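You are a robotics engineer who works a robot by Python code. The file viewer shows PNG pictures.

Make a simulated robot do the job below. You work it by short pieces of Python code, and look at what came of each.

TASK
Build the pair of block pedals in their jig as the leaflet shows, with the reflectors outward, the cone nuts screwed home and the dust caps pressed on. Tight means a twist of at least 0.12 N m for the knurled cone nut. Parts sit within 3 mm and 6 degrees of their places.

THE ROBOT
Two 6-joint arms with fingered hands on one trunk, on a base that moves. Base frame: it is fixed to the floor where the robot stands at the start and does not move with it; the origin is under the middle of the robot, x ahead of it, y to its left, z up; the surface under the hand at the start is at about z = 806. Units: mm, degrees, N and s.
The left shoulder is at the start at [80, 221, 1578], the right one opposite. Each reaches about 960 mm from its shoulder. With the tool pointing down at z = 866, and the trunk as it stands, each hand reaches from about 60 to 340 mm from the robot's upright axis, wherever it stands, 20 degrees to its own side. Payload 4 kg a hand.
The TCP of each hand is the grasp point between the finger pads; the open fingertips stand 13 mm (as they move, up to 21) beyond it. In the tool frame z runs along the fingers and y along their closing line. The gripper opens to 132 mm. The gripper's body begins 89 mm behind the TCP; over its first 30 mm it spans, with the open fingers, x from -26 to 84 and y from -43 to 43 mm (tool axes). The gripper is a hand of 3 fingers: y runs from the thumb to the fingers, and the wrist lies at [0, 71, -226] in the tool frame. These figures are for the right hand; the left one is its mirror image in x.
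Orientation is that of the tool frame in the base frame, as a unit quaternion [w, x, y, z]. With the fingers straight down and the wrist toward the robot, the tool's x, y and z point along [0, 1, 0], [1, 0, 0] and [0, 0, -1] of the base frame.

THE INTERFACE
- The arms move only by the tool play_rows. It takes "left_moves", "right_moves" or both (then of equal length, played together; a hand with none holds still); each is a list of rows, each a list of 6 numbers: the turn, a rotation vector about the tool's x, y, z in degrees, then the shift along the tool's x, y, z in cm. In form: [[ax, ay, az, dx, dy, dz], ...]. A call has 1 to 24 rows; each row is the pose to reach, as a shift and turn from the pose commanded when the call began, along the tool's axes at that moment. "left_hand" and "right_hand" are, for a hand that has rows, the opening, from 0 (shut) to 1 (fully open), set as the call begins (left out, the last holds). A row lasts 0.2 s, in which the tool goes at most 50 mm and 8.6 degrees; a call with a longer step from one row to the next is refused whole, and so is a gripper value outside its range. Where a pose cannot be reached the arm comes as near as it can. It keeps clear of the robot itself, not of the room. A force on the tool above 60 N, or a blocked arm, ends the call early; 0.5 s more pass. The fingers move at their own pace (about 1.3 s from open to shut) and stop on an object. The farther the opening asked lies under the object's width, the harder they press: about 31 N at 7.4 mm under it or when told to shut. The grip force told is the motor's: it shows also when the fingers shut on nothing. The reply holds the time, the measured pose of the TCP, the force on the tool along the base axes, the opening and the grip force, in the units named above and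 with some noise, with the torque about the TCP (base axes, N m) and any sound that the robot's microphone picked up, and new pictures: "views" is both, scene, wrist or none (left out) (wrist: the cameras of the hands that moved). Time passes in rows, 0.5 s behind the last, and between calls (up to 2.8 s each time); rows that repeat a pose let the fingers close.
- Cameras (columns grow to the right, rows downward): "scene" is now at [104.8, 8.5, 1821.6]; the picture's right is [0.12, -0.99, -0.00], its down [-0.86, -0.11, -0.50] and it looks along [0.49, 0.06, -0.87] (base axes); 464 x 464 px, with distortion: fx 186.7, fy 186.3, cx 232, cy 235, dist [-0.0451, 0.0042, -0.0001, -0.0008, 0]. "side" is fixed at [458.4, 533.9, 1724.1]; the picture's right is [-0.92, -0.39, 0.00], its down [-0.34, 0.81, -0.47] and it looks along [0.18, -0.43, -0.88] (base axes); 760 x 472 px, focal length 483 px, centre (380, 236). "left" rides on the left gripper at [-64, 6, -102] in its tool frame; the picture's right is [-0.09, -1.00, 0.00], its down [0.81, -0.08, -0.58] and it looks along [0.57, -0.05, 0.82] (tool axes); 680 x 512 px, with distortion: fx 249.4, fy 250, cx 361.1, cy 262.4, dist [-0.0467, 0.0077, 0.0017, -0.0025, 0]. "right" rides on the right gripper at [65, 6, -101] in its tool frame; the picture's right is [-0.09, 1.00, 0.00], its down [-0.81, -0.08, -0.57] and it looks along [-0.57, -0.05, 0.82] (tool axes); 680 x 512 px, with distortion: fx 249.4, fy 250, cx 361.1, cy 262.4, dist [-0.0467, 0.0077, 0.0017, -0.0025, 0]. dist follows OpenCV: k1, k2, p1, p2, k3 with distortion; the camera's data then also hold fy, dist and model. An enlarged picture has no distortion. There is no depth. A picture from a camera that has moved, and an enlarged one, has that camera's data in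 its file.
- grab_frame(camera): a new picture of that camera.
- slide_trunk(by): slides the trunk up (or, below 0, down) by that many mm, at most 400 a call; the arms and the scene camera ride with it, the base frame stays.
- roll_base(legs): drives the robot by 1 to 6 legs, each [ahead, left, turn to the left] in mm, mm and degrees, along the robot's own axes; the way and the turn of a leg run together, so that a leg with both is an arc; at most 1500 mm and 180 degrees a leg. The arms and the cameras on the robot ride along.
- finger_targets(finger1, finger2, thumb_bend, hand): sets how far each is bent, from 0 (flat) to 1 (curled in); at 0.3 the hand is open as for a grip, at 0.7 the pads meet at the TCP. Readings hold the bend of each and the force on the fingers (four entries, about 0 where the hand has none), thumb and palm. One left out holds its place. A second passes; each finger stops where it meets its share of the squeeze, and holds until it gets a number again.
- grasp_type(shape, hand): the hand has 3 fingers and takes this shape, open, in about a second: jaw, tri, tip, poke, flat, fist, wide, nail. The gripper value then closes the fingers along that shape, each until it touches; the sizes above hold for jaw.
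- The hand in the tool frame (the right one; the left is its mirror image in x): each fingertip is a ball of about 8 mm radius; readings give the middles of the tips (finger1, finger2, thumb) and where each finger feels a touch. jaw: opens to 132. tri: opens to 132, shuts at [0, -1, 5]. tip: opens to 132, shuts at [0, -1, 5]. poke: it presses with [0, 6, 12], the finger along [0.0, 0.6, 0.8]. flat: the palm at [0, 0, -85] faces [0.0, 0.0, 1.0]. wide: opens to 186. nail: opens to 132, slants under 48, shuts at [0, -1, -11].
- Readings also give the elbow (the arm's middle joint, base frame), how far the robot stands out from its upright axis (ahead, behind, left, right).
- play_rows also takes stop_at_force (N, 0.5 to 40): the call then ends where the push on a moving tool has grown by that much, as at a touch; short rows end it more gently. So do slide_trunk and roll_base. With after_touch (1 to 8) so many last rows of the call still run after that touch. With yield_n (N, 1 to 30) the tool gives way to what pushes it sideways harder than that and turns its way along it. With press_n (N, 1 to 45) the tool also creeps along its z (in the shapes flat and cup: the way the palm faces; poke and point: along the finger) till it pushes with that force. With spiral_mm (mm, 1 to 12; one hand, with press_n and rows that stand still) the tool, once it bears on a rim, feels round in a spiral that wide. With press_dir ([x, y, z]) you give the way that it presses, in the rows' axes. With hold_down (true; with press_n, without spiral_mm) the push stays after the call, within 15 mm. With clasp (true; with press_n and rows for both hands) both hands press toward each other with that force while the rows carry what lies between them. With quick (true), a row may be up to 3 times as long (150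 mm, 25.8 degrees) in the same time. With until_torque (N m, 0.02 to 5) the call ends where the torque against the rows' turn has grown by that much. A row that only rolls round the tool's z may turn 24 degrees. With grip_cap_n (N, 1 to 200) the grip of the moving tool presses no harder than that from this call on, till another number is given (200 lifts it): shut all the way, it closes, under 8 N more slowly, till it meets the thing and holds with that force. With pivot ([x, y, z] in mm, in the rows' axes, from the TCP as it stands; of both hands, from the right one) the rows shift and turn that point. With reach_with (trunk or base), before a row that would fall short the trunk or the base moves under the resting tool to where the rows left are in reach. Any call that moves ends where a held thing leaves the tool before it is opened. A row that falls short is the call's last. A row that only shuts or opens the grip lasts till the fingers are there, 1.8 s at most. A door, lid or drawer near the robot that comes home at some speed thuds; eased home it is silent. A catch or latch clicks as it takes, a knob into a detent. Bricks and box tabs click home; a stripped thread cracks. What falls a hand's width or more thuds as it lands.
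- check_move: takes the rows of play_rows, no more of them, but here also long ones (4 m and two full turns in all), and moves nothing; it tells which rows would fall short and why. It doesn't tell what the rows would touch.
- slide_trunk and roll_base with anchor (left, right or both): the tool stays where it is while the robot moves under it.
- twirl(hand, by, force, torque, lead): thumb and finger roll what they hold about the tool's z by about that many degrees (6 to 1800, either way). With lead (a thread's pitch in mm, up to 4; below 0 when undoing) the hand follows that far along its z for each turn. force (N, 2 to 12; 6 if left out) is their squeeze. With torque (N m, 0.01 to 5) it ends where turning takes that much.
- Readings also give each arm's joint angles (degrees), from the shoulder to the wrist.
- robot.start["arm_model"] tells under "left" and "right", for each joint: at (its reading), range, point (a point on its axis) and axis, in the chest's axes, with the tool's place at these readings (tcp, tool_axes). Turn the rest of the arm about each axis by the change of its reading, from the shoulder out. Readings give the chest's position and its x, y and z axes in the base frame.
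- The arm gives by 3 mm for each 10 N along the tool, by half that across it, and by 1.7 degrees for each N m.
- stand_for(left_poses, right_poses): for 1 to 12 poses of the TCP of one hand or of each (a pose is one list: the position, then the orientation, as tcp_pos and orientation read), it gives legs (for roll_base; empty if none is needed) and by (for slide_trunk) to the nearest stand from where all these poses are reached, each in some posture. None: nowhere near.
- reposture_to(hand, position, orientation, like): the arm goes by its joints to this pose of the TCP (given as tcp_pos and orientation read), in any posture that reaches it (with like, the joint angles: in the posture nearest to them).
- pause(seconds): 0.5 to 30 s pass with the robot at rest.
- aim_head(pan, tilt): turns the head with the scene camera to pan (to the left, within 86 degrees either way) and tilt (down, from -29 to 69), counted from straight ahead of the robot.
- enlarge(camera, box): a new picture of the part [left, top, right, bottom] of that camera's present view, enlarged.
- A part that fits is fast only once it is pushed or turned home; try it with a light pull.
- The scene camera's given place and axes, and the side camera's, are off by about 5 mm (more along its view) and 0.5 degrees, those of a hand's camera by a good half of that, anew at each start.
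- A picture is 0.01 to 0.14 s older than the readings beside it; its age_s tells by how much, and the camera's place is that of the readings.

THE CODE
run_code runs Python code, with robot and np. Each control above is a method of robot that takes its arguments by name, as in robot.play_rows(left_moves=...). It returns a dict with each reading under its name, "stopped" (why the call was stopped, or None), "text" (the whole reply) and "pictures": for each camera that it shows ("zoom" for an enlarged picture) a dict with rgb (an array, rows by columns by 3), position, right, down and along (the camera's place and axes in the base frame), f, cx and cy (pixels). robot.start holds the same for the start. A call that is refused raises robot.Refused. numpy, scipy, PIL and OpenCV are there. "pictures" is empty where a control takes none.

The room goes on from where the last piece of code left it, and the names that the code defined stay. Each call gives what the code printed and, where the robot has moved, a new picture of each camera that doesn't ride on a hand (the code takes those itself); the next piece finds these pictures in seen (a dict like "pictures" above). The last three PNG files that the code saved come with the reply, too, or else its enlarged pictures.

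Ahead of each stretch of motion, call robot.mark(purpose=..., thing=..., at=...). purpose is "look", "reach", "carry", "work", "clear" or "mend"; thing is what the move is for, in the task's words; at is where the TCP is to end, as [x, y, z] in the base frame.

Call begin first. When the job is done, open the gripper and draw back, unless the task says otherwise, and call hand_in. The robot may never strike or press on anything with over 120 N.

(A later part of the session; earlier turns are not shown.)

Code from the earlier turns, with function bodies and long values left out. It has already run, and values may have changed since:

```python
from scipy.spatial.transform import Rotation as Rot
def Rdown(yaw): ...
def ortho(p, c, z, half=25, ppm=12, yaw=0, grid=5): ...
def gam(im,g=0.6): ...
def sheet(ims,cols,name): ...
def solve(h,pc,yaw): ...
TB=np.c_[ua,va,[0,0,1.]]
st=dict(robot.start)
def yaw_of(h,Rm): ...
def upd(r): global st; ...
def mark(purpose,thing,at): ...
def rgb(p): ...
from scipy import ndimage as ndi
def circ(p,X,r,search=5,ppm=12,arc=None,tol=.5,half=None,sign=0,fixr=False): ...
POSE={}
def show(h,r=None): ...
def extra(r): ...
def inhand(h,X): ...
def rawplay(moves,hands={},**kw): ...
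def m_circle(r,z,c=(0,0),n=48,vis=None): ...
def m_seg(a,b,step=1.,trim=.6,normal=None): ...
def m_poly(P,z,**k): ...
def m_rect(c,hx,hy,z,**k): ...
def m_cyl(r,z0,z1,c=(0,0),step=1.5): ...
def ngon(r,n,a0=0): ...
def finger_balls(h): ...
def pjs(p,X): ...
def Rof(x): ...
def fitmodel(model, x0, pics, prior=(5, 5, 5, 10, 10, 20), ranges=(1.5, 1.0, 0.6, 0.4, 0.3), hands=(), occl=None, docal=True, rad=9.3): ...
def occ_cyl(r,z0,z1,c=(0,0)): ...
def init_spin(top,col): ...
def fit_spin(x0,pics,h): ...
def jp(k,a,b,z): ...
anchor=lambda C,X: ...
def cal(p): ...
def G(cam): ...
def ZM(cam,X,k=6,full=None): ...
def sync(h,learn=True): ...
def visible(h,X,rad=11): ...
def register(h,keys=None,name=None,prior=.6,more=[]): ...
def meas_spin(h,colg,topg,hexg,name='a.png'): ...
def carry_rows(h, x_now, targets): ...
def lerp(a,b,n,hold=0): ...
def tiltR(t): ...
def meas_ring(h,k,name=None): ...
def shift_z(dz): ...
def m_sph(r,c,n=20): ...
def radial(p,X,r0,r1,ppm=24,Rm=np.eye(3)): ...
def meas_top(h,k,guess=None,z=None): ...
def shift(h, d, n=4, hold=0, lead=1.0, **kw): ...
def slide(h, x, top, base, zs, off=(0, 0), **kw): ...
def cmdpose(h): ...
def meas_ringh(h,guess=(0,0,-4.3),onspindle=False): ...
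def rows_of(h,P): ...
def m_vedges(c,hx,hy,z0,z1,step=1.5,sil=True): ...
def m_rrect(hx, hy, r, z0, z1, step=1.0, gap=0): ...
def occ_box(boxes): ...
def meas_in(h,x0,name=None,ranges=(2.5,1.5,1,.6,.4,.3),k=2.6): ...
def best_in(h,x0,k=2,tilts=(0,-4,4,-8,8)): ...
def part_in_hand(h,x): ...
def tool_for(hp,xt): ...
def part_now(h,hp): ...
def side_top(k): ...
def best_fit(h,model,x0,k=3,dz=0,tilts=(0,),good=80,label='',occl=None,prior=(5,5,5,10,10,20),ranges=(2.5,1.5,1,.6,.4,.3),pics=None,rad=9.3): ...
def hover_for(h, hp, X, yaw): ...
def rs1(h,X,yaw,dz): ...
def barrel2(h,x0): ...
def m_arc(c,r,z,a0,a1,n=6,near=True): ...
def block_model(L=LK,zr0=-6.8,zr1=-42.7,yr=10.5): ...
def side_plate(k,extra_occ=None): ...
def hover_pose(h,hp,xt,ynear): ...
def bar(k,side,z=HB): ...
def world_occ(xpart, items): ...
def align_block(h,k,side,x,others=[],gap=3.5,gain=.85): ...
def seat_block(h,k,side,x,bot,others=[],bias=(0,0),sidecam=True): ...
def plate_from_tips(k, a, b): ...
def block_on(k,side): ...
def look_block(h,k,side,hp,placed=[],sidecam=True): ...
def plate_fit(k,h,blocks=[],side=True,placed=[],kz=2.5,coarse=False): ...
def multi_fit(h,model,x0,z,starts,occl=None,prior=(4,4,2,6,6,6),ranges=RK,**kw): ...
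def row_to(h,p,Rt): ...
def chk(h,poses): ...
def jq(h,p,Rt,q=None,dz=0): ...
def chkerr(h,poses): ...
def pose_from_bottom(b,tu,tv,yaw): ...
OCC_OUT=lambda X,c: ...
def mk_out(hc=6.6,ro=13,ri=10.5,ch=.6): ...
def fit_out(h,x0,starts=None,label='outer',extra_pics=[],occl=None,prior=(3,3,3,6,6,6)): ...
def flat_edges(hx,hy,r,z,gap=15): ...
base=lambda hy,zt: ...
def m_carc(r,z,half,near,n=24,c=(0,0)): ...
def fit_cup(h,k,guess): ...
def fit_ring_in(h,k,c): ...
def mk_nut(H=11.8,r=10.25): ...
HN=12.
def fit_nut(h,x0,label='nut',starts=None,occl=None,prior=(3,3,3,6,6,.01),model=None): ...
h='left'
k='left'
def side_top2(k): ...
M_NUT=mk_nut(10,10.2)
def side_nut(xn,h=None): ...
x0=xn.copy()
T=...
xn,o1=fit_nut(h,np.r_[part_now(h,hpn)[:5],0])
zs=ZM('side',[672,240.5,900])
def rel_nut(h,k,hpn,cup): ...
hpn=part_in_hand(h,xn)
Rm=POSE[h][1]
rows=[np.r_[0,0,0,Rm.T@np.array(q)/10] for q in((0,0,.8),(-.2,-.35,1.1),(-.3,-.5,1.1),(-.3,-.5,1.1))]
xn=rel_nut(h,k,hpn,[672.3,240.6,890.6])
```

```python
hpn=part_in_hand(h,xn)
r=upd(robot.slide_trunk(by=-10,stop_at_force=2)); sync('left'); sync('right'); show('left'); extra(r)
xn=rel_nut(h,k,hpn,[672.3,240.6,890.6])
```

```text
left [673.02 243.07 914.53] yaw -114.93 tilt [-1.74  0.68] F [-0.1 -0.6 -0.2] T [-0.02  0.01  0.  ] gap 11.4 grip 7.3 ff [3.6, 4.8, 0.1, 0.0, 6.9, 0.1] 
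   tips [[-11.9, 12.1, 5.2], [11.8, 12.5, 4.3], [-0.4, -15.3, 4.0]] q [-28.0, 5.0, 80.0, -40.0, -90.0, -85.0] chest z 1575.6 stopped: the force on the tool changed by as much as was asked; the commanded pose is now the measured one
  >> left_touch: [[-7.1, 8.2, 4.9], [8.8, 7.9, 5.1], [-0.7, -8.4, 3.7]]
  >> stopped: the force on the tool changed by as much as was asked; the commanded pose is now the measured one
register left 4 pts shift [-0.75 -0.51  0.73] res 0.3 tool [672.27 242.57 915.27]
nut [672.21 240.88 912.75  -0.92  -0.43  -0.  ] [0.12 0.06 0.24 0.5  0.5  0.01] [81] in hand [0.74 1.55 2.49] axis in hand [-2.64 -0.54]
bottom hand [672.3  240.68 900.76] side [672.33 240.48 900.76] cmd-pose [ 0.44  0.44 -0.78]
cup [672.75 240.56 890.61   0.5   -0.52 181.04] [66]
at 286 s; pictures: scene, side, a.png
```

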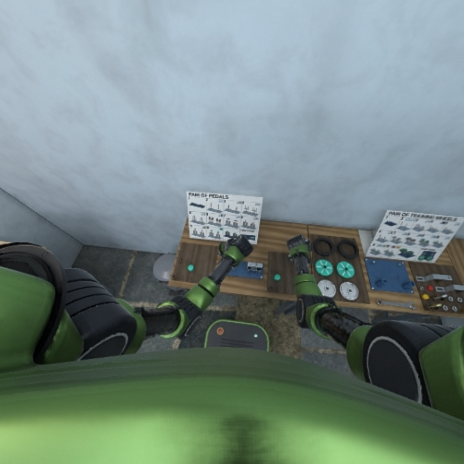

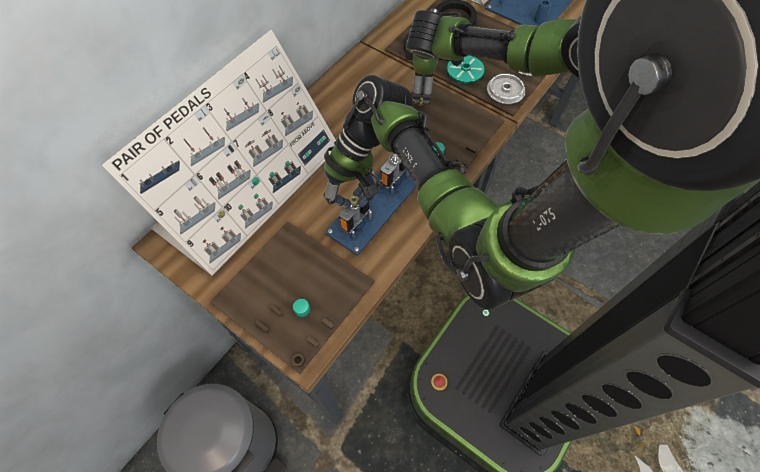

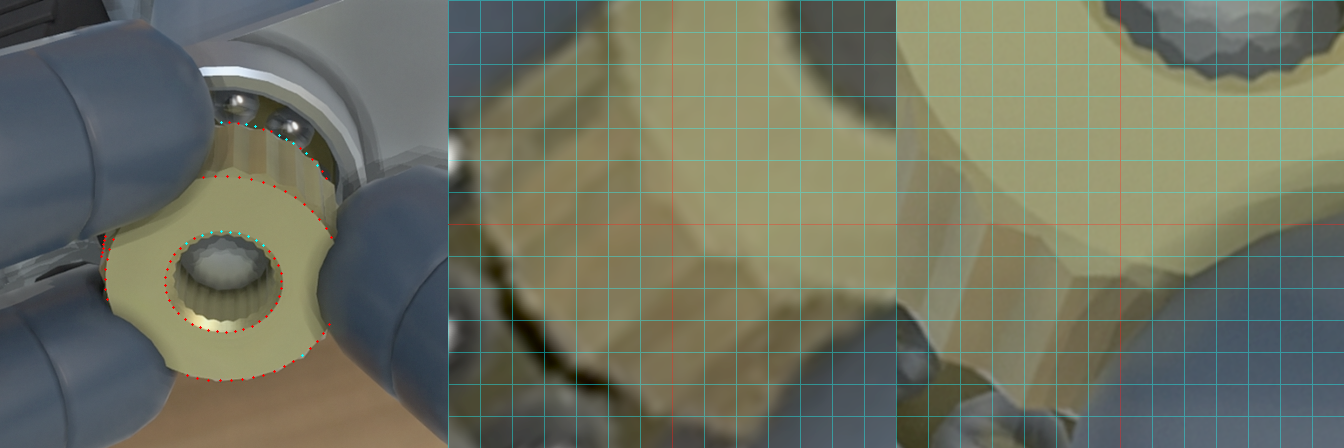

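```python
mark('work','cone nut on left pedal',[672.3,242,909])
t0=st['time'] if 'time' in st else None
r=upd(robot.twirl(hand='left',by=360,lead=1.25,torque=0.15)); sync('left'); show('left'); extra(r)
print([k_ for k_ in r if k_ not in robot.start])
register(h); xn,o1=fit_nut(h,[672.3,240.7,911.6,0,0,0],starts=[np.r_[0,0,dz,0,0,0] for dz in(-2,-1,0,1)])
sheet([o1,rgb(ZM('side',[672,241,900]))],2,'a.png')
```

```text
left [673.68 244.21 914.11] yaw -114.28 tilt [-2.07  0.7 ] F [0.2 0.5 0.5] T [-0.02  0.01  0.02] gap 16.4 grip 0.0 ff [0.1, 0.2, 0.1, 0.1, 0.0, 0.1] 
   tips [[-11.6, 16.3, 5.8], [11.8, 15.7, 4.5], [-0.1, -17.0, 3.7]] q [-28.0, 6.0, 80.0, -40.0, -91.0, -85.0] chest z 1575.6 stopped: None
  >> left_mean force: [-0.42, -0.27, -0.4]
  >> right_mean force: [0.03, 0.37, 0.04]
  >> fingers rolled: 360.0
  >> strokes: 7
['left_mean force', 'right_mean force', 'fingers rolled', 'strokes']
register left 4 pts shift [-0.21 -0.44 -0.49] res 1.5 tool [673.47 243.77 913.62]
nut [672.17 241.3  911.78  -0.12  -0.29  -0.  ] [0.11 0.05 0.21 0.38 0.4  0.01] [76] in hand [-0.11  2.78  1.85] axis in hand [-2.49  0.22]
at 333 s; pictures: scene, side, a.png
```

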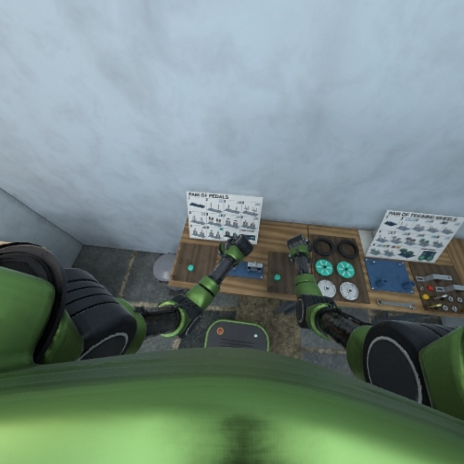

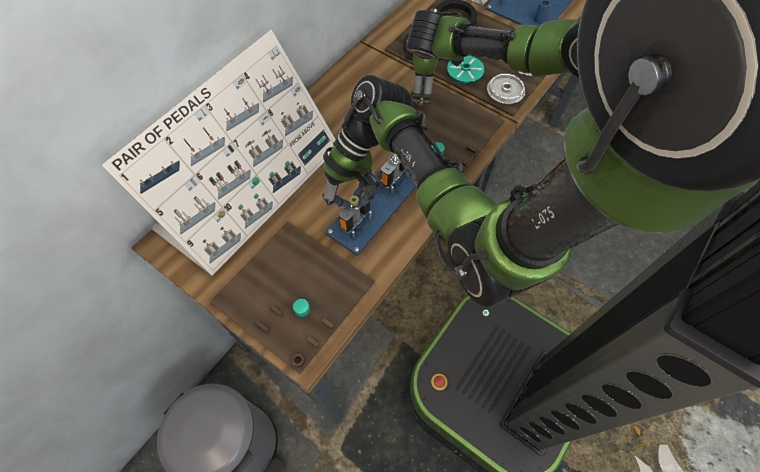

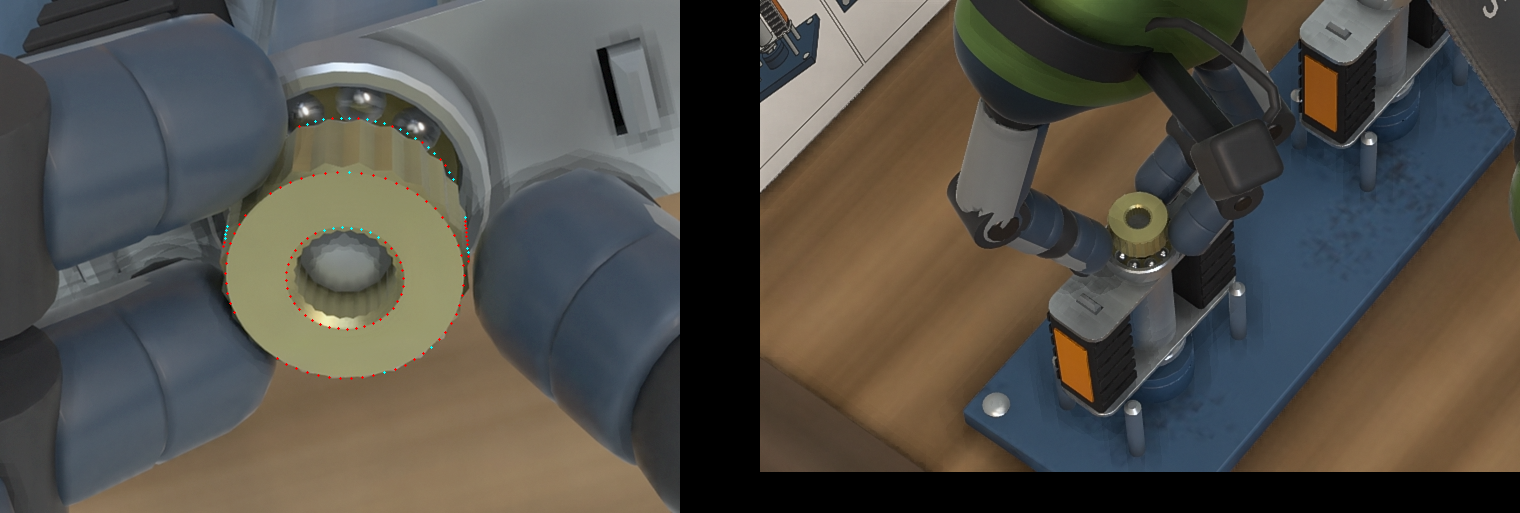

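```python
def nut_depth(h,xn,z=None):
    z=z or ZM(h,xn[:3]-[0,0,3]); pc=cal(z); Rn=Rof(xn); cam=Rn.T@(pc['position']-xn[:3]); a0=np.arctan2(cam[1],cam[0])+np.pi
    f=np.log(ndi.gaussian_filter(np.asarray(z['rgb'],float).mean(2),1)+20); ds=np.arange(-3,7,.05); a=a0+np.radians(np.linspace(-35,35,21)); sc=[]
    for d in ds:
        v=[]
        for rr in(3.75,4.1):
            u=pjs(pc,np.c_[rr*np.cos(a),rr*np.sin(a),np.full(len(a),-d)]@Rn.T+xn[:3]); v.append(ndi.map_coordinates(np.log(ndi.gaussian_filter(np.asarray(z['rgb'],float)[...,2],1)+20),[u[:,1],u[:,0]],order=1))
        sc.append((v[0]-v[1]).mean())
    return ds[int(np.argmax(sc))]
print('depth',nut_depth(h,xn))
print([(y,rs1('left',[672.3,240.6,910],y,0)) for y in(-60,-65,-70,-75,-180,-185,-190,-195)])
print(st['text'][:1500])
```

```text
depth 4.599999999999973
[(-60, '  0/4(e66)'), (-65, '  2/4(e67)'), (-70, '  4/4(e68)'), (-75, '  6/4(e69)'), (-180, ' 22/5(e90)'), (-185, ' 15/5(e91)'), (-190, '  7/5(e91)'), (-195, ' -1/5(e91)')]
time_s: 332.9
left_tcp_pos: [712.0, 79.7, 914.2]
left_orientation: [-0.006, 0.946, -0.323, -0.018]
left_wrist_force: [0.3, 0.4, 0.5]
left_mean force: [-0.42, -0.27, -0.4]
left_wrist_torque: [-0.02, 0.01, 0.02]
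left_finger_gap: 16.4
left_grasp_force: 0.0
left_shape: tip
left_bend: [0.65, 0.65, 0.65]
left_finger forces: [0.1, 0.2, 0.1, 0.1, 0.0, 0.1]
left_fingertips: [[-11.6, 16.3, 5.8], [11.8, 15.7, 4.5], [-0.1, -17.0, 3.7]]
left_joint angles: [-28.2, 5.7, 0.0, 79.5, -39.6, -90.7, -85.0]
left_elbow: [424.8, 244.8, 1206.5]
right_tcp_pos: [703.4, -307.5, 846.4]
right_orientation: [0.001, -0.143, 0.99, 0.0]
right_wrist_force: [-0.3, 0.2, -0.6]
right_mean force: [0.03, 0.37, 0.04]
right_wrist_torque: [-0.02, -0.01, -0.04]
right_finger_gap: 29.0
right_grasp_force: 0.0
right_shape: nail
right_bend: [0.67, 0.67, 0.48]
right_finger forces: [0.0, 0.0, 0.1, 0.0, 0.1, 0.0]
right_fingertips: [[11.6, 23.1, -10.9], [-11.0, 22.5, -9.8], [-0.1, -22.9, -11.9]]
right_joint angles: [0.3, 13.2, 0.0, 58.0, -41.8, -56.1, -101.2]
right_elbow: [379.7, -160.0, 1221.2]
trunk travel left (down, up): [-829.0, 11.0]
robot x, y, heading: [234.1, 97.9, -13.9]
stands out: [601.0, 290.0, 317.0, 358.0]
chest position: [240.4, 100.6, 1575.6]
chest axes: [[0.9709, -0.2394, -0.0022], [0.2394, 0.9709, 0.0004], [0.002, -0.0009, 1.0]]
head pan, tilt: [7.2, 60.0]
fingers rolled: 360.0
strokes: 7
at 333 s; pictures: 1620_zoom.png
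```

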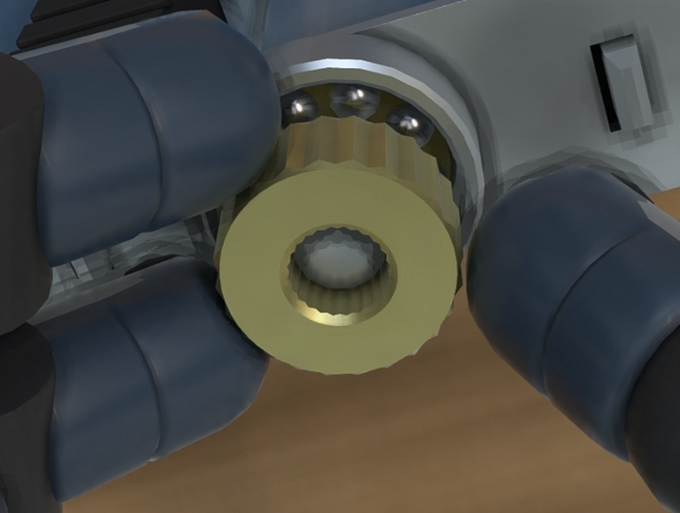

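```python
def arc_rows(h,c,y0,y1,z0,z1,step,off=(0.4,1.7),lead_rows=1,m=None):
    p0,R0=cmdpose(h); m=OFFM[h] if m is None else m
    n=int(np.ceil(abs(y1-y0)/step))+1; sp=np.ones(n); sp[0]=.55; sp[-1]=.45; t=np.cumsum(sp)/sp.sum(); rows=[np.zeros(6)]*lead_rows
    t0=np.degrees(R0[:2,2]); e0=p0-(np.r_[c,z0]-Rdown(y0)@np.r_[off,0]+m)
    for k_ in t:
        y=y0+(y1-y0)*k_; f=max(0,1-k_*2); Rt=tiltR(t0*f)@Rdown(y); p=np.r_[c,z0+(z1-z0)*k_]-Rdown(y)@np.r_[off,0]+m+e0*(1-k_)
        rows.append(np.r_[Rot.from_matrix(R0.T@Rt).as_rotvec(degrees=True),R0.T@(p-p0)/10])
    return rows
def cmdyaw(h): return yaw_of(h,cmdpose(h)[1])
OFFM={'left':np.array([.4,.5,-.3]),'right':np.zeros(3)}
cN=np.array([672.3,240.7]); zt=913.2
rows=arc_rows(h,cN,cmdyaw(h),-70,zt,zt,17); print(np.round(rows,2))
try:
    r=rawplay({h:rows},hands={h:27/132})
except robot.Refused as e: print('REFUSED',e)
```

```text
[[  0.     0.     0.     0.     0.     0.  ]
 [ -0.04   0.78  -8.12  -0.03   0.04   0.02]
 [ -0.37   2.11 -22.89  -0.07   0.13   0.06]
 [ -0.65   2.07 -37.66  -0.11   0.23   0.1 ]
 [ -0.77   2.04 -44.31  -0.12   0.27   0.11]]
left [672.08 244.27 912.95] yaw -70.00 tilt [-0.16 -0.05] F [-0.5  0.2 -0.2] T [-0.    0.01 -0.03] gap 27.1 grip 0.1 ff [0.0, 0.0, 0.0, 0.0, 0.0, 0.0] 
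   tips [[-11.8, 21.4, 5.8], [12.2, 21.2, 5.1], [-0.1, -23.2, 3.4]] q [-25.0, 12.0, 71.0, -29.0, -112.0, -48.0] chest z 1575.6 stopped: None
at 335 s; pictures: scene, side
```

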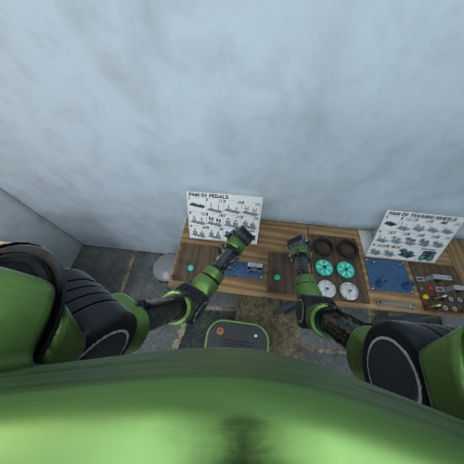

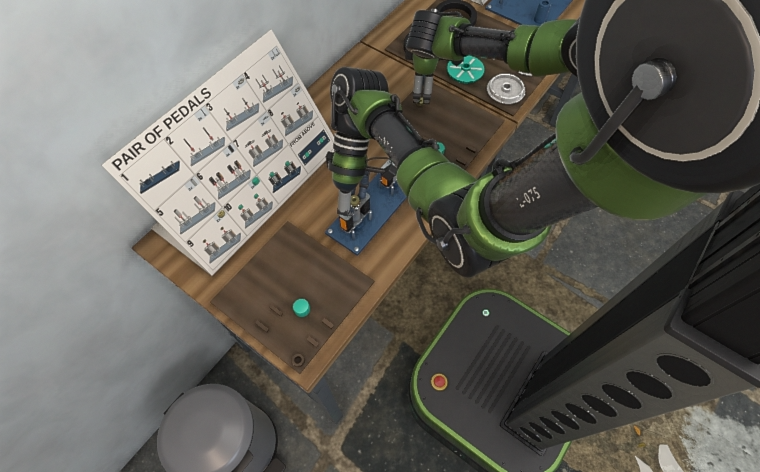

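```python
def look_nut(h,k,zg,name=None):
    register(h); g=np.r_[cN,zg,0,0,0]; Rm=POSE[h][1]
    x,o=fit_nut(h,g,starts=[np.r_[du,dv,dz,0,0,0] for du,dv,dz in((0,0,0),(0,0,-1.2),(1.5,0,0),(-1.5,0,0),(0,1.5,0),(0,-1.5,0))],prior=(3,3,3,3,3,.01))
    print('   depth %.2f'%nut_depth(h,x),'cmd-pose',cmdpose(h)[0]-POSE[h][0]); return x,o
xn,o1=look_nut(h,k,911.9)
if np.hypot(*(inhand(h,xn[:3])[:2]-[.4,1.7]))<2.5:
    rows=arc_rows(h,cN,cmdyaw(h),-190,zt,zt-.4,14)
    r=rawplay({h:rows},hands={h:0},grip_cap_n=10,until_torque=0.15)
    xn,o2=look_nut(h,k,911.5); sheet([o1,o2],2,'a.png')
```

```text
register left 5 pts shift [-0.52 -0.11 -0.4 ] res 2.4 tool [671.56 244.16 912.56]
nut [672.06 240.84 911.8   -0.13  -0.23  -0.  ] [0.1  0.04 0.17 0.31 0.29 0.01] [74] in hand [-0.66  3.29  0.76] axis in hand [-0.34 -0.21]
   depth 4.60 cmd-pose [ 0.13 -1.23  0.21]
left [676.75 241.04 913.08] yaw -189.98 tilt [0.01 0.03] F [-0.3  0.5 -0.1] T [0.05 0.03 0.04] gap 11.6 grip 7.1 ff [3.9, 4.2, 0.1, 0.1, 5.6, 0.0] 
   tips [[-11.6, 11.9, 5.5], [12.3, 11.4, 5.1], [-0.6, -15.4, 4.2]] q [-21.0, -6.0, 92.0, -10.0, -47.0, -165.0] chest z 1575.6 stopped: None
  >> left_touch: [[-6.2, 7.9, 6.2], [8.0, 8.4, 5.1], [-0.3, -7.7, 4.2]]
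register left 5 pts shift [-2.07 -0.39 -1.23] res 4.4 tool [674.68 240.66 911.86]
nut [673.29 240.54 910.96  -0.69   1.6    0.  ] [0.03 0.14 0.23 0.36 0.47 0.01] [85] in hand [0.36 1.35 0.9 ] axis in hand [-0.98 -1.47]
   depth 4.30 cmd-pose [-0.31  0.76  1.41]
at 338 s; pictures: scene, side, a.png
```

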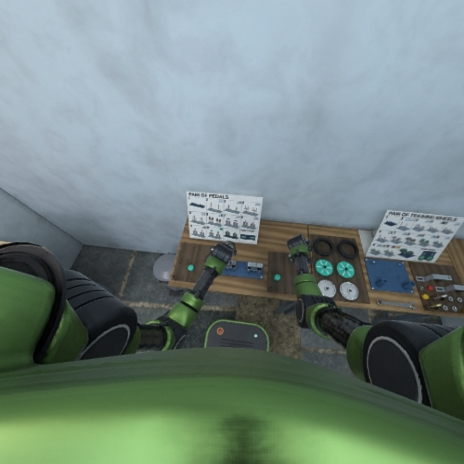

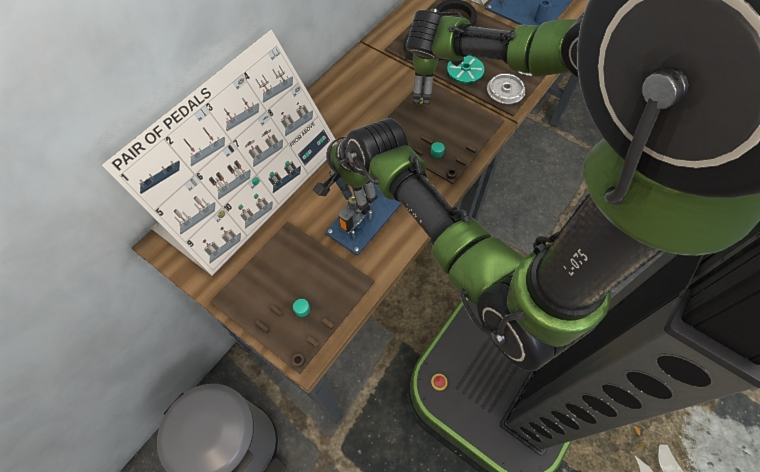

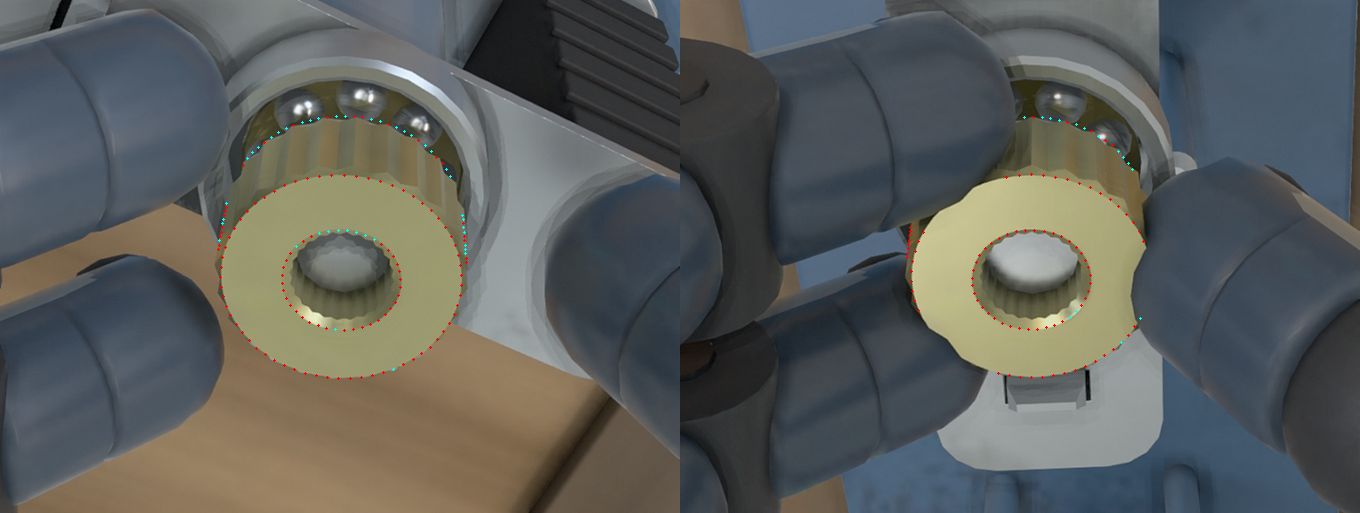

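```python
def stroke(h,k,ya,yb,ztop,cap=20,tq=0.15,step=15):
    zt=max(ztop+1.2,909.4)
    r=upd(robot.play_rows(**{h+'_moves':[[float(a) for a in q] for q in arc_rows(h,cN,cmdyaw(h),ya,zt,zt,19)],h+'_hand':27/132}))
    if r['stopped']: sync(h); show(h); extra(r); return r,None,None
    r=upd(robot.play_rows(**{h+'_moves':[[float(a) for a in q] for q in arc_rows(h,cN,ya,yb,zt,max(zt-.35,909.4),step)],h+'_hand':0.},grip_cap_n=cap,until_torque=tq)); sync(h); show(h); extra(r)
    x,o=look_nut(h,k,ztop-.35); return r,x,o
ztop=911.6; ims=[]
for i in range(3):
    r,x,o=stroke(h,k,-70,-190,ztop)
    if x is not None: xn=x; ims.append(o[40:470,120:560])
    if r['stopped']: break
    ztop-=.34
sheet(ims,3,'a.png')
```

```text
left [675.11 241.32 911.68] yaw -189.74 tilt [-0.02  0.13] F [-0.3  0.  -1.2] T [-0.    0.05  0.03] gap 10.7 grip 19.4 ff [16.4, 3.3, 0.1, 0.0, 15.8, 0.0] 
   tips [[-11.9, 17.1, 6.7], [11.8, 5.9, 3.1], [0.1, -11.3, 1.3]] q [-21.0, -6.0, 92.0, -10.0, -47.0, -164.0] chest z 1575.6 stopped: None
  >> left_touch: [[-8.2, 11.4, 6.1], [5.7, 3.6, 3.4], [-1.6, -5.8, 2.6]]
register left 4 pts shift [-0.6   0.01 -0.42] res 3.5 tool [674.51 241.34 911.26]
nut [673.22 241.59 911.13  -0.12   0.51   0.  ] [0.08 0.35 0.6  0.62 1.28 0.01] [25] in hand [-0.03  1.32  0.13] axis in hand [-0.33 -0.44]
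   depth -1.10 cmd-pose [ 0.53 -0.66  0.77]
left [674.9  240.48 912.06] yaw -190.15 tilt [-0.05  0.07] F [-0.9 -0.1 -0.8] T [0.03 0.02 0.04] gap 10.9 grip 14.0 ff [9.2, 8.1, 0.0, 0.0, 12.6, 0.0] 
   tips [[-11.6, 12.0, 4.7], [11.8, 11.8, 4.6], [0.2, -13.9, 3.1]] q [-20.0, -6.0, 92.0, -10.0, -47.0, -165.0] chest z 1575.6 stopped: None
  >> left_touch: [[-8.3, 8.8, 7.4], [7.9, 7.6, 5.0], [-0.2, -7.6, 2.4]]
register left 6 pts shift [-0.57  0.77 -0.32] res 7.0 tool [674.33 241.24 911.75]
nut [672.42 241.76 910.47  -1.48   0.42  -0.  ] [0.03 0.15 0.25 0.4  0.55 0.01] [87] in hand [-0.17  1.97  1.28] axis in hand [-1.59 -0.09]
   depth 4.85 cmd-pose [-0.01  0.32  0.05]
left [674.43 241.2  911.51] yaw -189.98 tilt [-0.18  0.26] F [-0.5  0.6  0.5] T [0.01 0.08 0.04] gap 12.8 grip 19.5 ff [15.7, 8.3, 0.0, 0.1, 16.9, 0.0] 
   tips [[-11.6, 11.7, 5.1], [12.3, 10.5, 4.0], [-0.2, -13.9, 3.5]] q [-21.0, -6.0, 92.0, -10.0, -47.0, -165.0] chest z 1575.7 stopped: None
  >> left_touch: [[-9.0, 7.9, 7.3], [7.4, 7.8, 4.7], [1.5, -8.2, 3.1]]
register left 6 pts shift [-0.75 -0.64  0.2 ] res 2.0 tool [673.69 240.56 911.72]
nut [672.06 240.96 910.2   -1.07   0.63  -0.  ] [0.04 0.15 0.25 0.4  0.55 0.01] [86] in hand [-0.1   1.66  1.52] axis in hand [-1.39 -0.21]
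   depth 4.05 cmd-pose [ 0.92  0.64 -0.52]
at 358 s; pictures: scene, side, a.png
```

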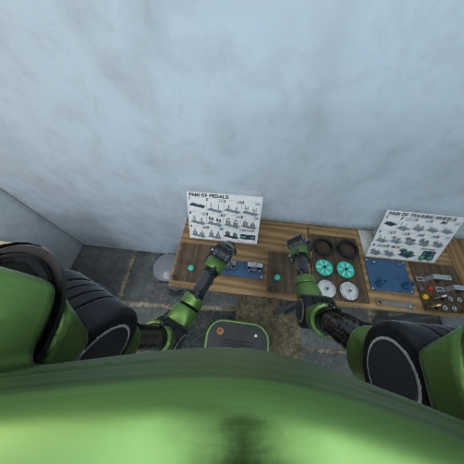

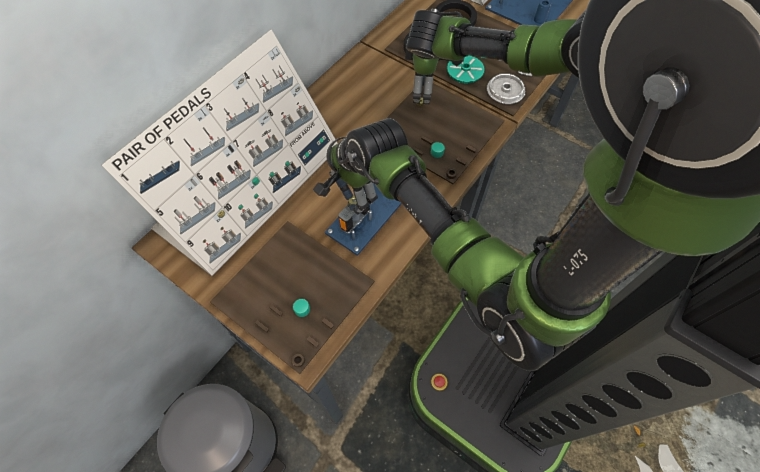

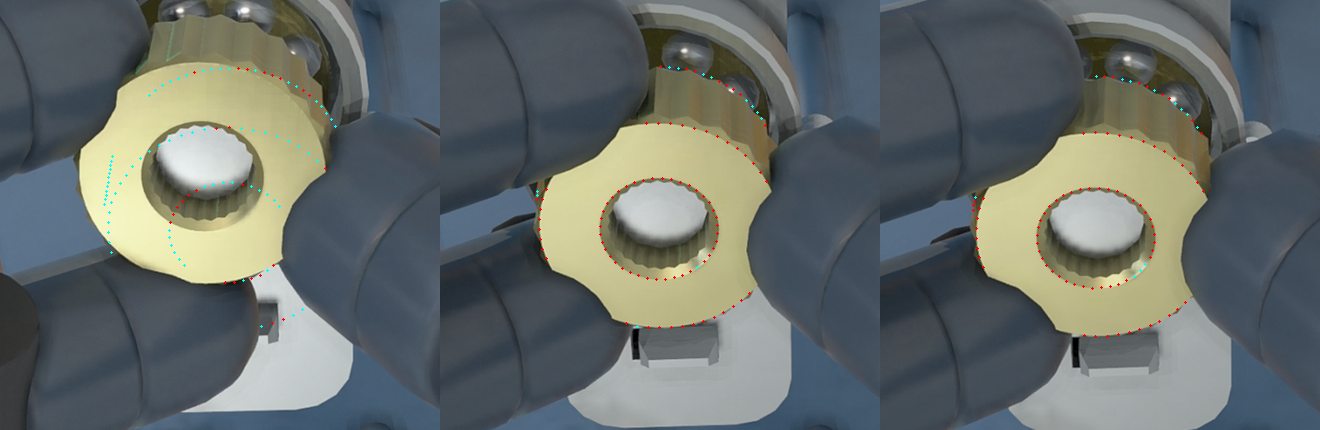

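```python
HIST=[]
def stroke(h,k,ya,yb,ztop,cap=13,tq=0.15,step=15):
    zt=max(ztop+1.2,909.4)
    r=upd(robot.play_rows(**{h+'_moves':[[float(a) for a in q] for q in arc_rows(h,cN,cmdyaw(h),ya,zt,zt,19)],h+'_hand':27/132})); sync(h)
    if r['stopped']: show(h); extra(r); return r,None,None
    x,o=look_nut(h,k,ztop); HIST.append(x[2])
    r=upd(robot.play_rows(**{h+'_moves':[[float(a) for a in q] for q in arc_rows(h,cN,ya,yb,zt,max(zt-.35,909.4),step)],h+'_hand':0.},grip_cap_n=cap,until_torque=tq)); sync(h); show(h); extra(r)
    return r,x,o
ztop=910.3; ims=[]
for i in range(3):
    r,x,o=stroke(h,k,-70,-190,ztop)
    if x is not None: xn=x; ims.append(o[40:470,120:560]); ztop=x[2]-.35
    if r['stopped']: break
sheet(ims,3,'a.png'); print(HIST,st['time_s'])
```

```text
register left 5 pts shift [-1.02  0.39 -0.82] res 9.1 tool [671.4  241.44 911.89]
nut [671.55 240.59 910.52   0.03  -0.22  -0.  ] [0.1  0.04 0.18 0.29 0.3  0.01] [76] in hand [-0.15  0.85  1.37] axis in hand [-0.19  0.04]
   depth 3.35 cmd-pose [ 0.8   1.01 -0.97]
left [675.15 242.06 910.11] yaw -189.74 tilt [ 0.03 -0.02] F [-0.3 -0.2  1.8] T [0.02 0.07 0.04] gap 10.5 grip 9.1 ff [12.8, 8.9, 0.1, 0.0, 8.3, 0.0] 
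   tips [[-13.0, 19.2, 6.2], [12.0, 5.0, 3.6], [-0.2, -10.2, 1.6]] q [-20.0, -6.0, 92.0, -10.0, -47.0, -165.0] chest z 1576.1 stopped: None
  >> left_touch: [[-8.2, 15.2, 6.3], [6.6, 6.5, 1.3], [0.2, -3.5, 3.5]]
register left 5 pts shift [-0.62 -0.2  -0.11] res 6.6 tool [671.16 243.16 911.26]
nut [669.95 241.32 911.52  -1.81   1.05  -0.  ] [0.16 0.08 0.29 0.49 0.71 0.01] [24] in hand [-1.76  1.32 -0.27] axis in hand [ 1.89 -1.58]
   depth 1.25 cmd-pose [ 0.44 -0.61 -0.1 ]
left [674.78 240.47 910.78] yaw -189.70 tilt [-0.07  0.13] F [-1.  -0.   2.3] T [-0.05  0.05  0.03] gap 10.8 grip 11.0 ff [8.8, 3.7, 0.0, 0.1, 7.5, 0.0] 
   tips [[-11.2, 17.1, 5.8], [12.0, 8.4, 3.1], [-0.4, -12.6, 3.7]] q [-21.0, -6.0, 92.0, -10.0, -47.0, -164.0] chest z 1577.4 stopped: None
  >> left_touch: [[-9.1, 12.3, 6.0], [7.9, 5.9, 10.3], [-2.9, -5.9, 3.4]]
register left 5 pts shift [-1.27 -0.52  0.29] res 3.6 tool [672.03 243.05 912.92]
nut [671.31 243.59 911.59  -1.73   0.88   0.  ] [0.18 0.08 0.34 0.57 0.53 0.01] [22] in hand [-0.5  -0.75  1.34] axis in hand [ 1.46 -1.6 ]
   depth 3.40 cmd-pose [-0.68 -0.2  -1.09]
left [675.84 240.66 912.14] yaw -189.98 tilt [-0.22  0.13] F [-0.4  0.1  0.2] T [0.05 0.02 0.  ] gap 11.8 grip 9.1 ff [5.1, 4.6, 0.1, 0.1, 7.2, 0.0] 
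   tips [[-12.3, 11.9, 5.5], [12.1, 13.6, 4.5], [-0.2, -14.0, 2.5]] q [-21.0, -6.0, 92.0, -10.0, -47.0, -165.0] chest z 1575.9 stopped: None
  >> left_touch: [[-7.1, 10.0, 9.3], [7.2, 9.1, 5.3], [-0.2, -7.1, 3.3]]
[np.float64(910.5244152737298), np.float64(911.522335905508), np.float64(911.5867886258202)] 377.9
at 378 s; pictures: scene, side, a.png
```

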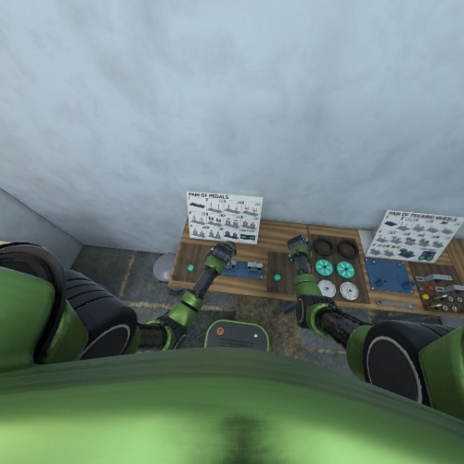

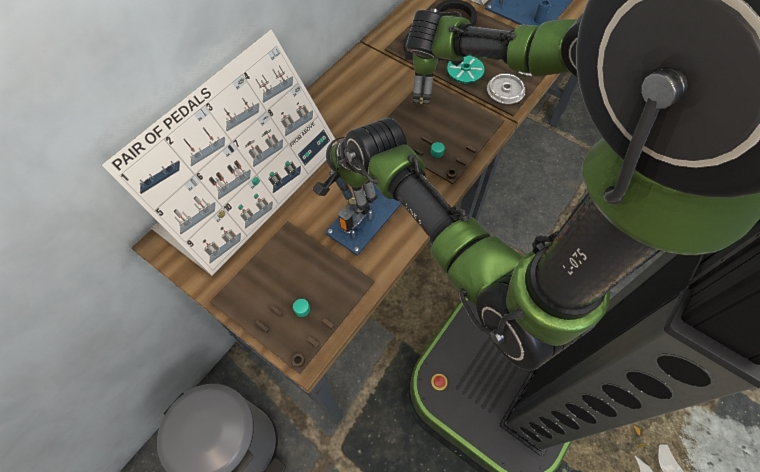

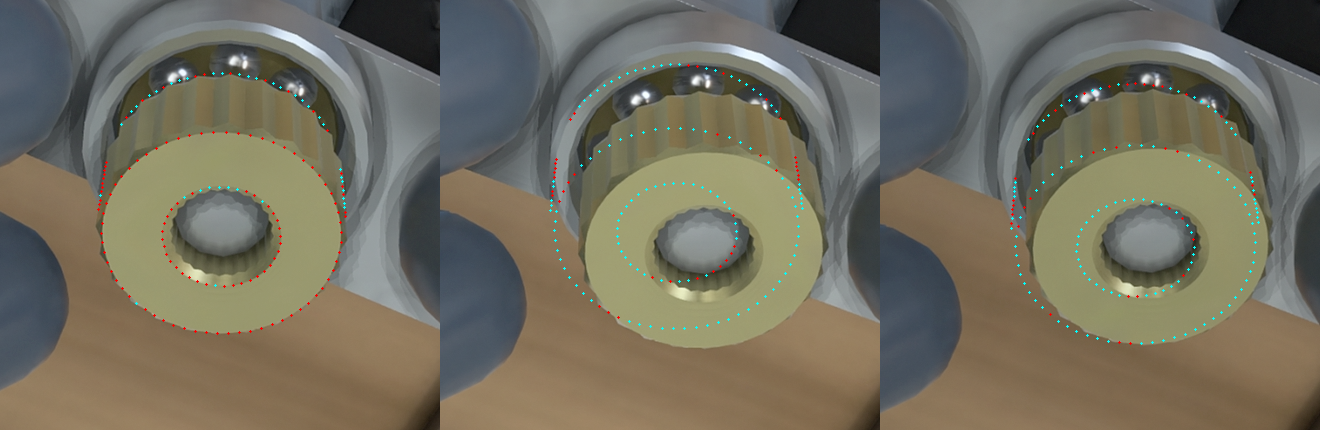

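```python
def look_nut(h,k,zg,name=None):
    register(h); g=np.r_[cN,zg]; z=ZM(h,g-[0,0,3],k=4); o=circ(z,g,9.85,search=6,ppm=8,tol=.4)
    x,ov=fit_nut(h,np.r_[o['X'],0,0,0],starts=[np.r_[du,dv,0,0,0,0] for du,dv in((0,0),(1,0),(-1,0),(0,1),(0,-1))],prior=(3,3,3,3,3,.01))
    print('   depth %.2f'%nut_depth(h,x)); return x,ov
ztop=909.4; ims=[]
for i in range(3):
    r,x,o=stroke(h,k,-70,-190,ztop,cap=8)
    if x is not None: xn=x; ims.append(o[40:470,120:560]); ztop-=.35
    if r['stopped']: break
sheet(ims,3,'a.png'); print(np.round(HIST,2),st['time_s'])
```

```text
register left 5 pts shift [-1.27 -1.07  0.59] res 7.2 tool [671.61 241.79 910.45]
nut [671.74 240.76 909.41  -0.05  -0.36  -0.  ] [0.09 0.04 0.17 0.32 0.27 0.01] [71] in hand [-0.24  1.01  1.04] axis in hand [-0.05 -0.37]
   depth 2.45
left [672.89 240.63 910.36] yaw -189.90 tilt [0.07 0.06] F [ 0.7 -0.   0.9] T [-0.04 -0.02  0.03] gap 10.9 grip 5.4 ff [6.1, 0.5, 0.0, 0.1, 5.8, 0.1] 
   tips [[-12.5, 14.9, 6.0], [11.9, 9.1, 3.7], [0.6, -14.1, 4.5]] q [-21.0, -6.0, 92.0, -10.0, -47.0, -164.0] chest z 1575.9 stopped: None
  >> left_touch: [[-10.3, 10.0, 6.3], [5.8, 6.9, 9.1], [-1.7, -7.7, 3.7]]
register left 5 pts shift [-0.47 -0.66  0.  ] res 2.2 tool [671.39 241.98 909.84]
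nut [672.05 240.75 909.44   0.07  -0.5   -0.  ] [0.1  0.04 0.17 0.31 0.28 0.01] [74] in hand [0.2  1.38 0.4 ] axis in hand [-0.68 -0.06]
   depth 2.10
left [675.11 241.95 909.72] yaw -190.19 tilt [-0.02  0.05] F [-2.4  0.2  4.6] T [0.08 0.18 0.08] gap 9.1 grip 8.3 ff [11.0, 0.3, 0.0, 0.1, 4.7, 0.1] 
   tips [[-11.2, 15.6, 5.9], [12.5, 4.9, 3.4], [-0.1, -12.4, 4.0]] q [-20.0, -6.0, 92.0, -10.0, -47.0, -165.0] chest z 1575.3 stopped: None
  >> left_touch: [[-9.8, 14.4, 10.9], -, [-3.2, -5.8, 4.7]]
register left 5 pts shift [-0.76 -0.36 -0.18] res 3.7 tool [671.41 241.54 910.55]
nut [671.88 240.59 909.22   0.11  -0.54  -0.  ] [0.1  0.05 0.18 0.31 0.3  0.01] [72] in hand [0.11 1.07 1.32] axis in hand [-0.18 -0.45]
   depth 1.75
left [675.22 240.7  909.4 ] yaw -189.76 tilt [-0.24 -0.07] F [-1.6  0.   2.5] T [0.   0.08 0.02] gap 11.5 grip 8.3 ff [8.6, 1.3, 0.1, 0.1, 6.4, 0.0] 
   tips [[-12.3, 16.3, 6.1], [11.5, 9.4, 3.4], [-0.3, -13.6, 3.0]] q [-21.0, -6.0, 92.0, -10.0, -47.0, -165.0] chest z 1576.8 stopped: None
  >> left_touch: [[-10.0, 11.4, 8.4], [7.8, 7.3, 12.3], [-2.4, -7.0, 4.0]]
[910.52 911.52 911.59 909.41 909.44 909.22] 398.8
at 399 s; pictures: scene, side, a.png
```

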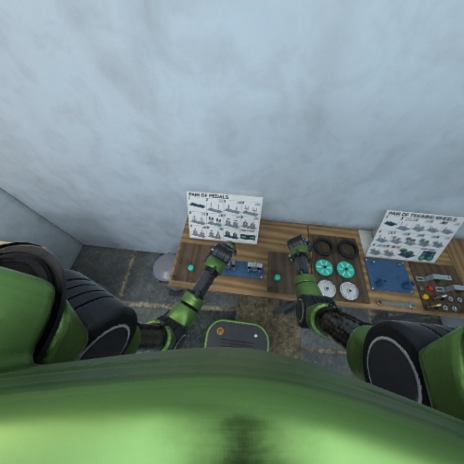

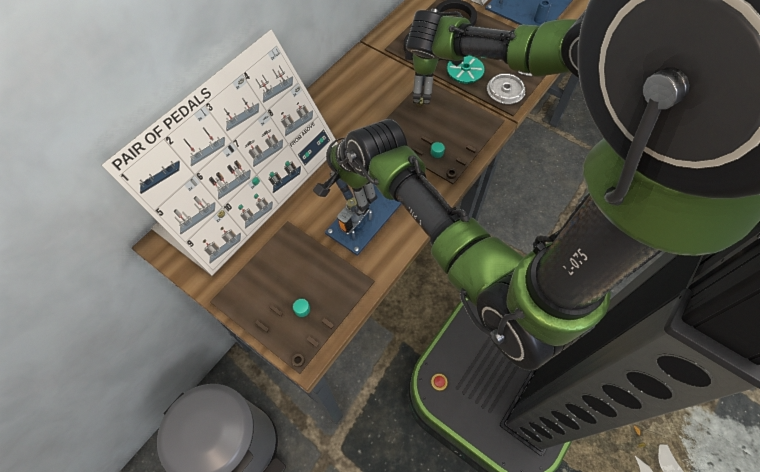

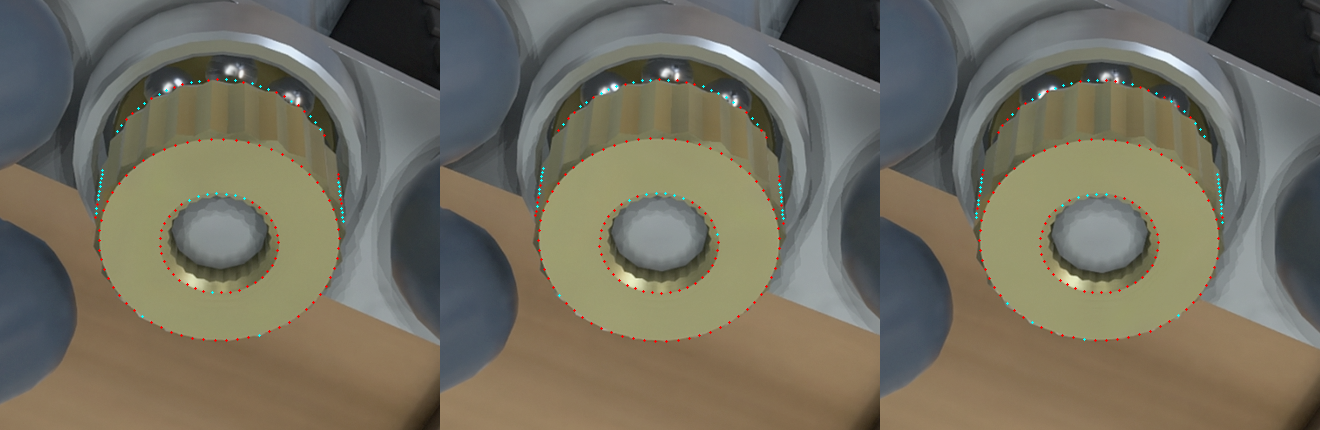

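```python
def Rlean(y,th): return Rdown(y)@Rot.from_euler('x',th,degrees=True).as_matrix()
def arc_rows(h,c,y0,y1,z0,z1,step,off=(0.4,1.7,4.5),lead_rows=1,m=None,th=None):
    th=LEAN if th is None else th
    p0,R0=cmdpose(h); m=OFFM[h] if m is None else m
    n=int(np.ceil(abs(y1-y0)/step))+1; sp=np.ones(n); sp[0]=.55; sp[-1]=.45; t=np.cumsum(sp)/sp.sum(); rows=[np.zeros(6)]*lead_rows
    def ideal(y,z): Rt=Rlean(y,th); o=Rt@np.array(off); return np.r_[np.array(c)-o[:2],z]+m,Rt
    pi,Ri=ideal(y0,z0); e0=p0-pi; r0=Rot.from_matrix(Ri.T@R0).as_rotvec()
    for k_ in t:
        p,Rt=ideal(y0+(y1-y0)*k_,z0+(z1-z0)*k_); Rt=Rt@Rot.from_rotvec(r0*(1-k_)).as_matrix(); p=p+e0*max(0,1-k_*3)
        rows.append(np.r_[Rot.from_matrix(R0.T@Rt).as_rotvec(degrees=True),R0.T@(p-p0)/10])
    return rows
LEAN=-4.5
for y in(-65,-70,-75,-80,-185,-190,-195): 
    q0=solve('left',(TB.T@np.array(st['chest axes']).T).T@(np.array([672.3,240.7,911])-TB.T@np.array(st['chest position'])),y+.4)[0]
    print(y,jq('left',[672.3,240.7,911],Rlean(y,0),q0)[0],jq('left',[672.3,240.7,911],Rlean(y,LEAN),q0)[0])
sheet([rgb(ZM(h,[672.3,240.7,903],k=4))],1,'a.png')
```

```text
-65 [ -24.9   14.1   67.7  -26.3 -112.3  -43.2] [ -23.4   11.5   72.   -24.  -110.1  -44.2]
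-70 [ -25.5   13.3   68.7  -28.5 -110.6  -47.5] [ -23.9   10.9   72.7  -26.  -108.3  -48.7]
-75 [ -26.    12.5   69.8  -30.6 -108.6  -51.8] [ -24.3   10.3   73.5  -27.7 -106.4  -53. ]
-80 [ -26.5   11.7   70.9  -32.4 -106.5  -55.9] [ -24.6    9.7   74.3  -29.4 -104.4  -57.3]
-185 [ -21.4   -5.4   90.9  -14.4  -47.8 -157.2] [ -20.6   -2.9   89.2  -11.5  -52.5 -159.8]
-190 [ -20.4   -5.6   91.2   -9.4  -46.6 -165.2] [ -19.9   -3.    89.3   -7.5  -51.6 -167. ]
-195 [ -19.4   -5.7   91.3   -4.2  -45.8 -173.5] [ -19.1   -3.1   89.4   -3.3  -51.  -174.3]
at 399 s; pictures: a.png
```

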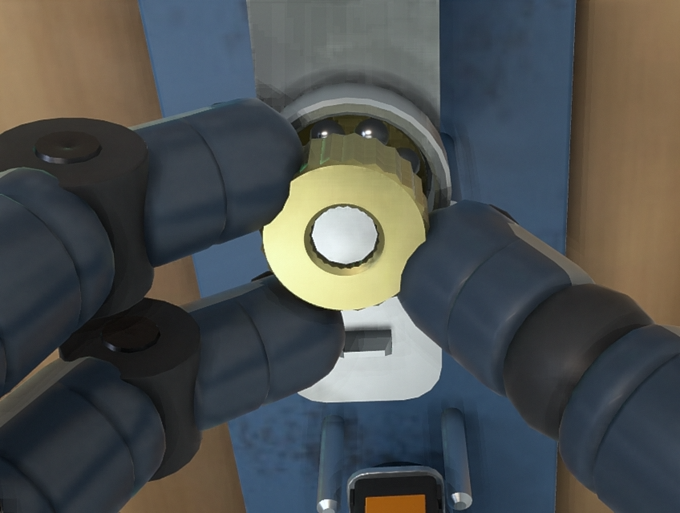

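```python
OFFM['left']=np.array([.2,.2,0]); cN=np.array([672.1,240.7])
def stroke(h,k,ya,yb,ztop,zt,cap=10,tq=0.15,step=15):
    r=upd(robot.play_rows(**{h+'_moves':[[float(a) for a in q] for q in arc_rows(h,cN,cmdyaw(h),ya,zt,zt,18)],h+'_hand':27/132})); sync(h)
    if r['stopped']: show(h); extra(r); return r,None,None
    x,o=look_nut(h,k,ztop); HIST.append(x[2])
    r=upd(robot.play_rows(**{h+'_moves':[[float(a) for a in q] for q in arc_rows(h,cN,ya,yb,zt,zt,step)],h+'_hand':0.},grip_cap_n=cap,until_torque=tq)); sync(h); show(h); extra(r)
    return r,x,o
ztop=908.8; ims=[]
for i in range(2):
    r,x,o=stroke(h,k,-66,-189,ztop,911.3)
    if x is not None: xn=x; ims.append(o); ims.append(rgb(ZM(h,[672.3,240.7,903],k=4))); ztop-=.35
    if r['stopped']: break
sheet(ims,2,'a.png'); print(np.round(HIST,2),st['time_s'])
```

```text
register left 5 pts shift [-0.66  0.38  0.05] res 2.5 tool [671.08 241.99 912.49]
nut [672.1  240.68 908.89   0.07  -0.08  -0.  ] [0.1  0.04 0.18 0.32 0.28 0.01] [79] in hand [0.39 1.34 3.71] axis in hand [0.   4.25]
   depth 1.50
left [675.74 241.81 910.85] yaw -188.79 tilt [-4.76  0.89] F [-0.9 -1.7 -0.2] T [0.02 0.   0.09] gap 11.2 grip 9.9 ff [8.0, 0.8, 0.1, 0.0, 7.4, 0.0] 
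   tips [[-12.1, 16.5, 6.8], [11.7, 9.9, 4.3], [0.1, -11.9, 2.6]] q [-20.0, -3.0, 90.0, -9.0, -52.0, -165.0] chest z 1576.0 stopped: None
  >> left_touch: [[-9.5, 11.7, 6.2], [5.9, 7.9, 7.0], [-2.2, -7.2, 4.5]]
register left 6 pts shift [-0.72 -0.05  0.34] res 6.4 tool [669.59 242.69 910.71]
nut [671.73 240.67 908.66  -0.13  -0.19  -0.  ] [0.1  0.04 0.17 0.31 0.27 0.01] [77] in hand [1.13 2.55 2.26] axis in hand [-0.05  4.34]
   depth 1.35
left [675.06 240.49 912.19] yaw -188.91 tilt [-4.62  0.81] F [-0.1 -0.5  0.3] T [ 0.01 -0.01  0.09] gap 10.7 grip 10.0 ff [8.2, 0.7, 0.0, 0.1, 7.7, 0.1] 
   tips [[-11.8, 17.1, 6.6], [11.7, 10.7, 3.9], [0.3, -11.5, 3.2]] q [-20.0, -3.0, 90.0, -9.0, -52.0, -165.0] chest z 1576.0 stopped: None
  >> left_touch: [[-10.6, 11.9, 4.8], [5.0, 8.5, 3.5], [-1.9, -6.4, 3.2]]
[910.52 911.52 911.59 909.41 909.44 909.22 908.89 908.66] 414.2
at 414 s; pictures: scene, side, a.png
```

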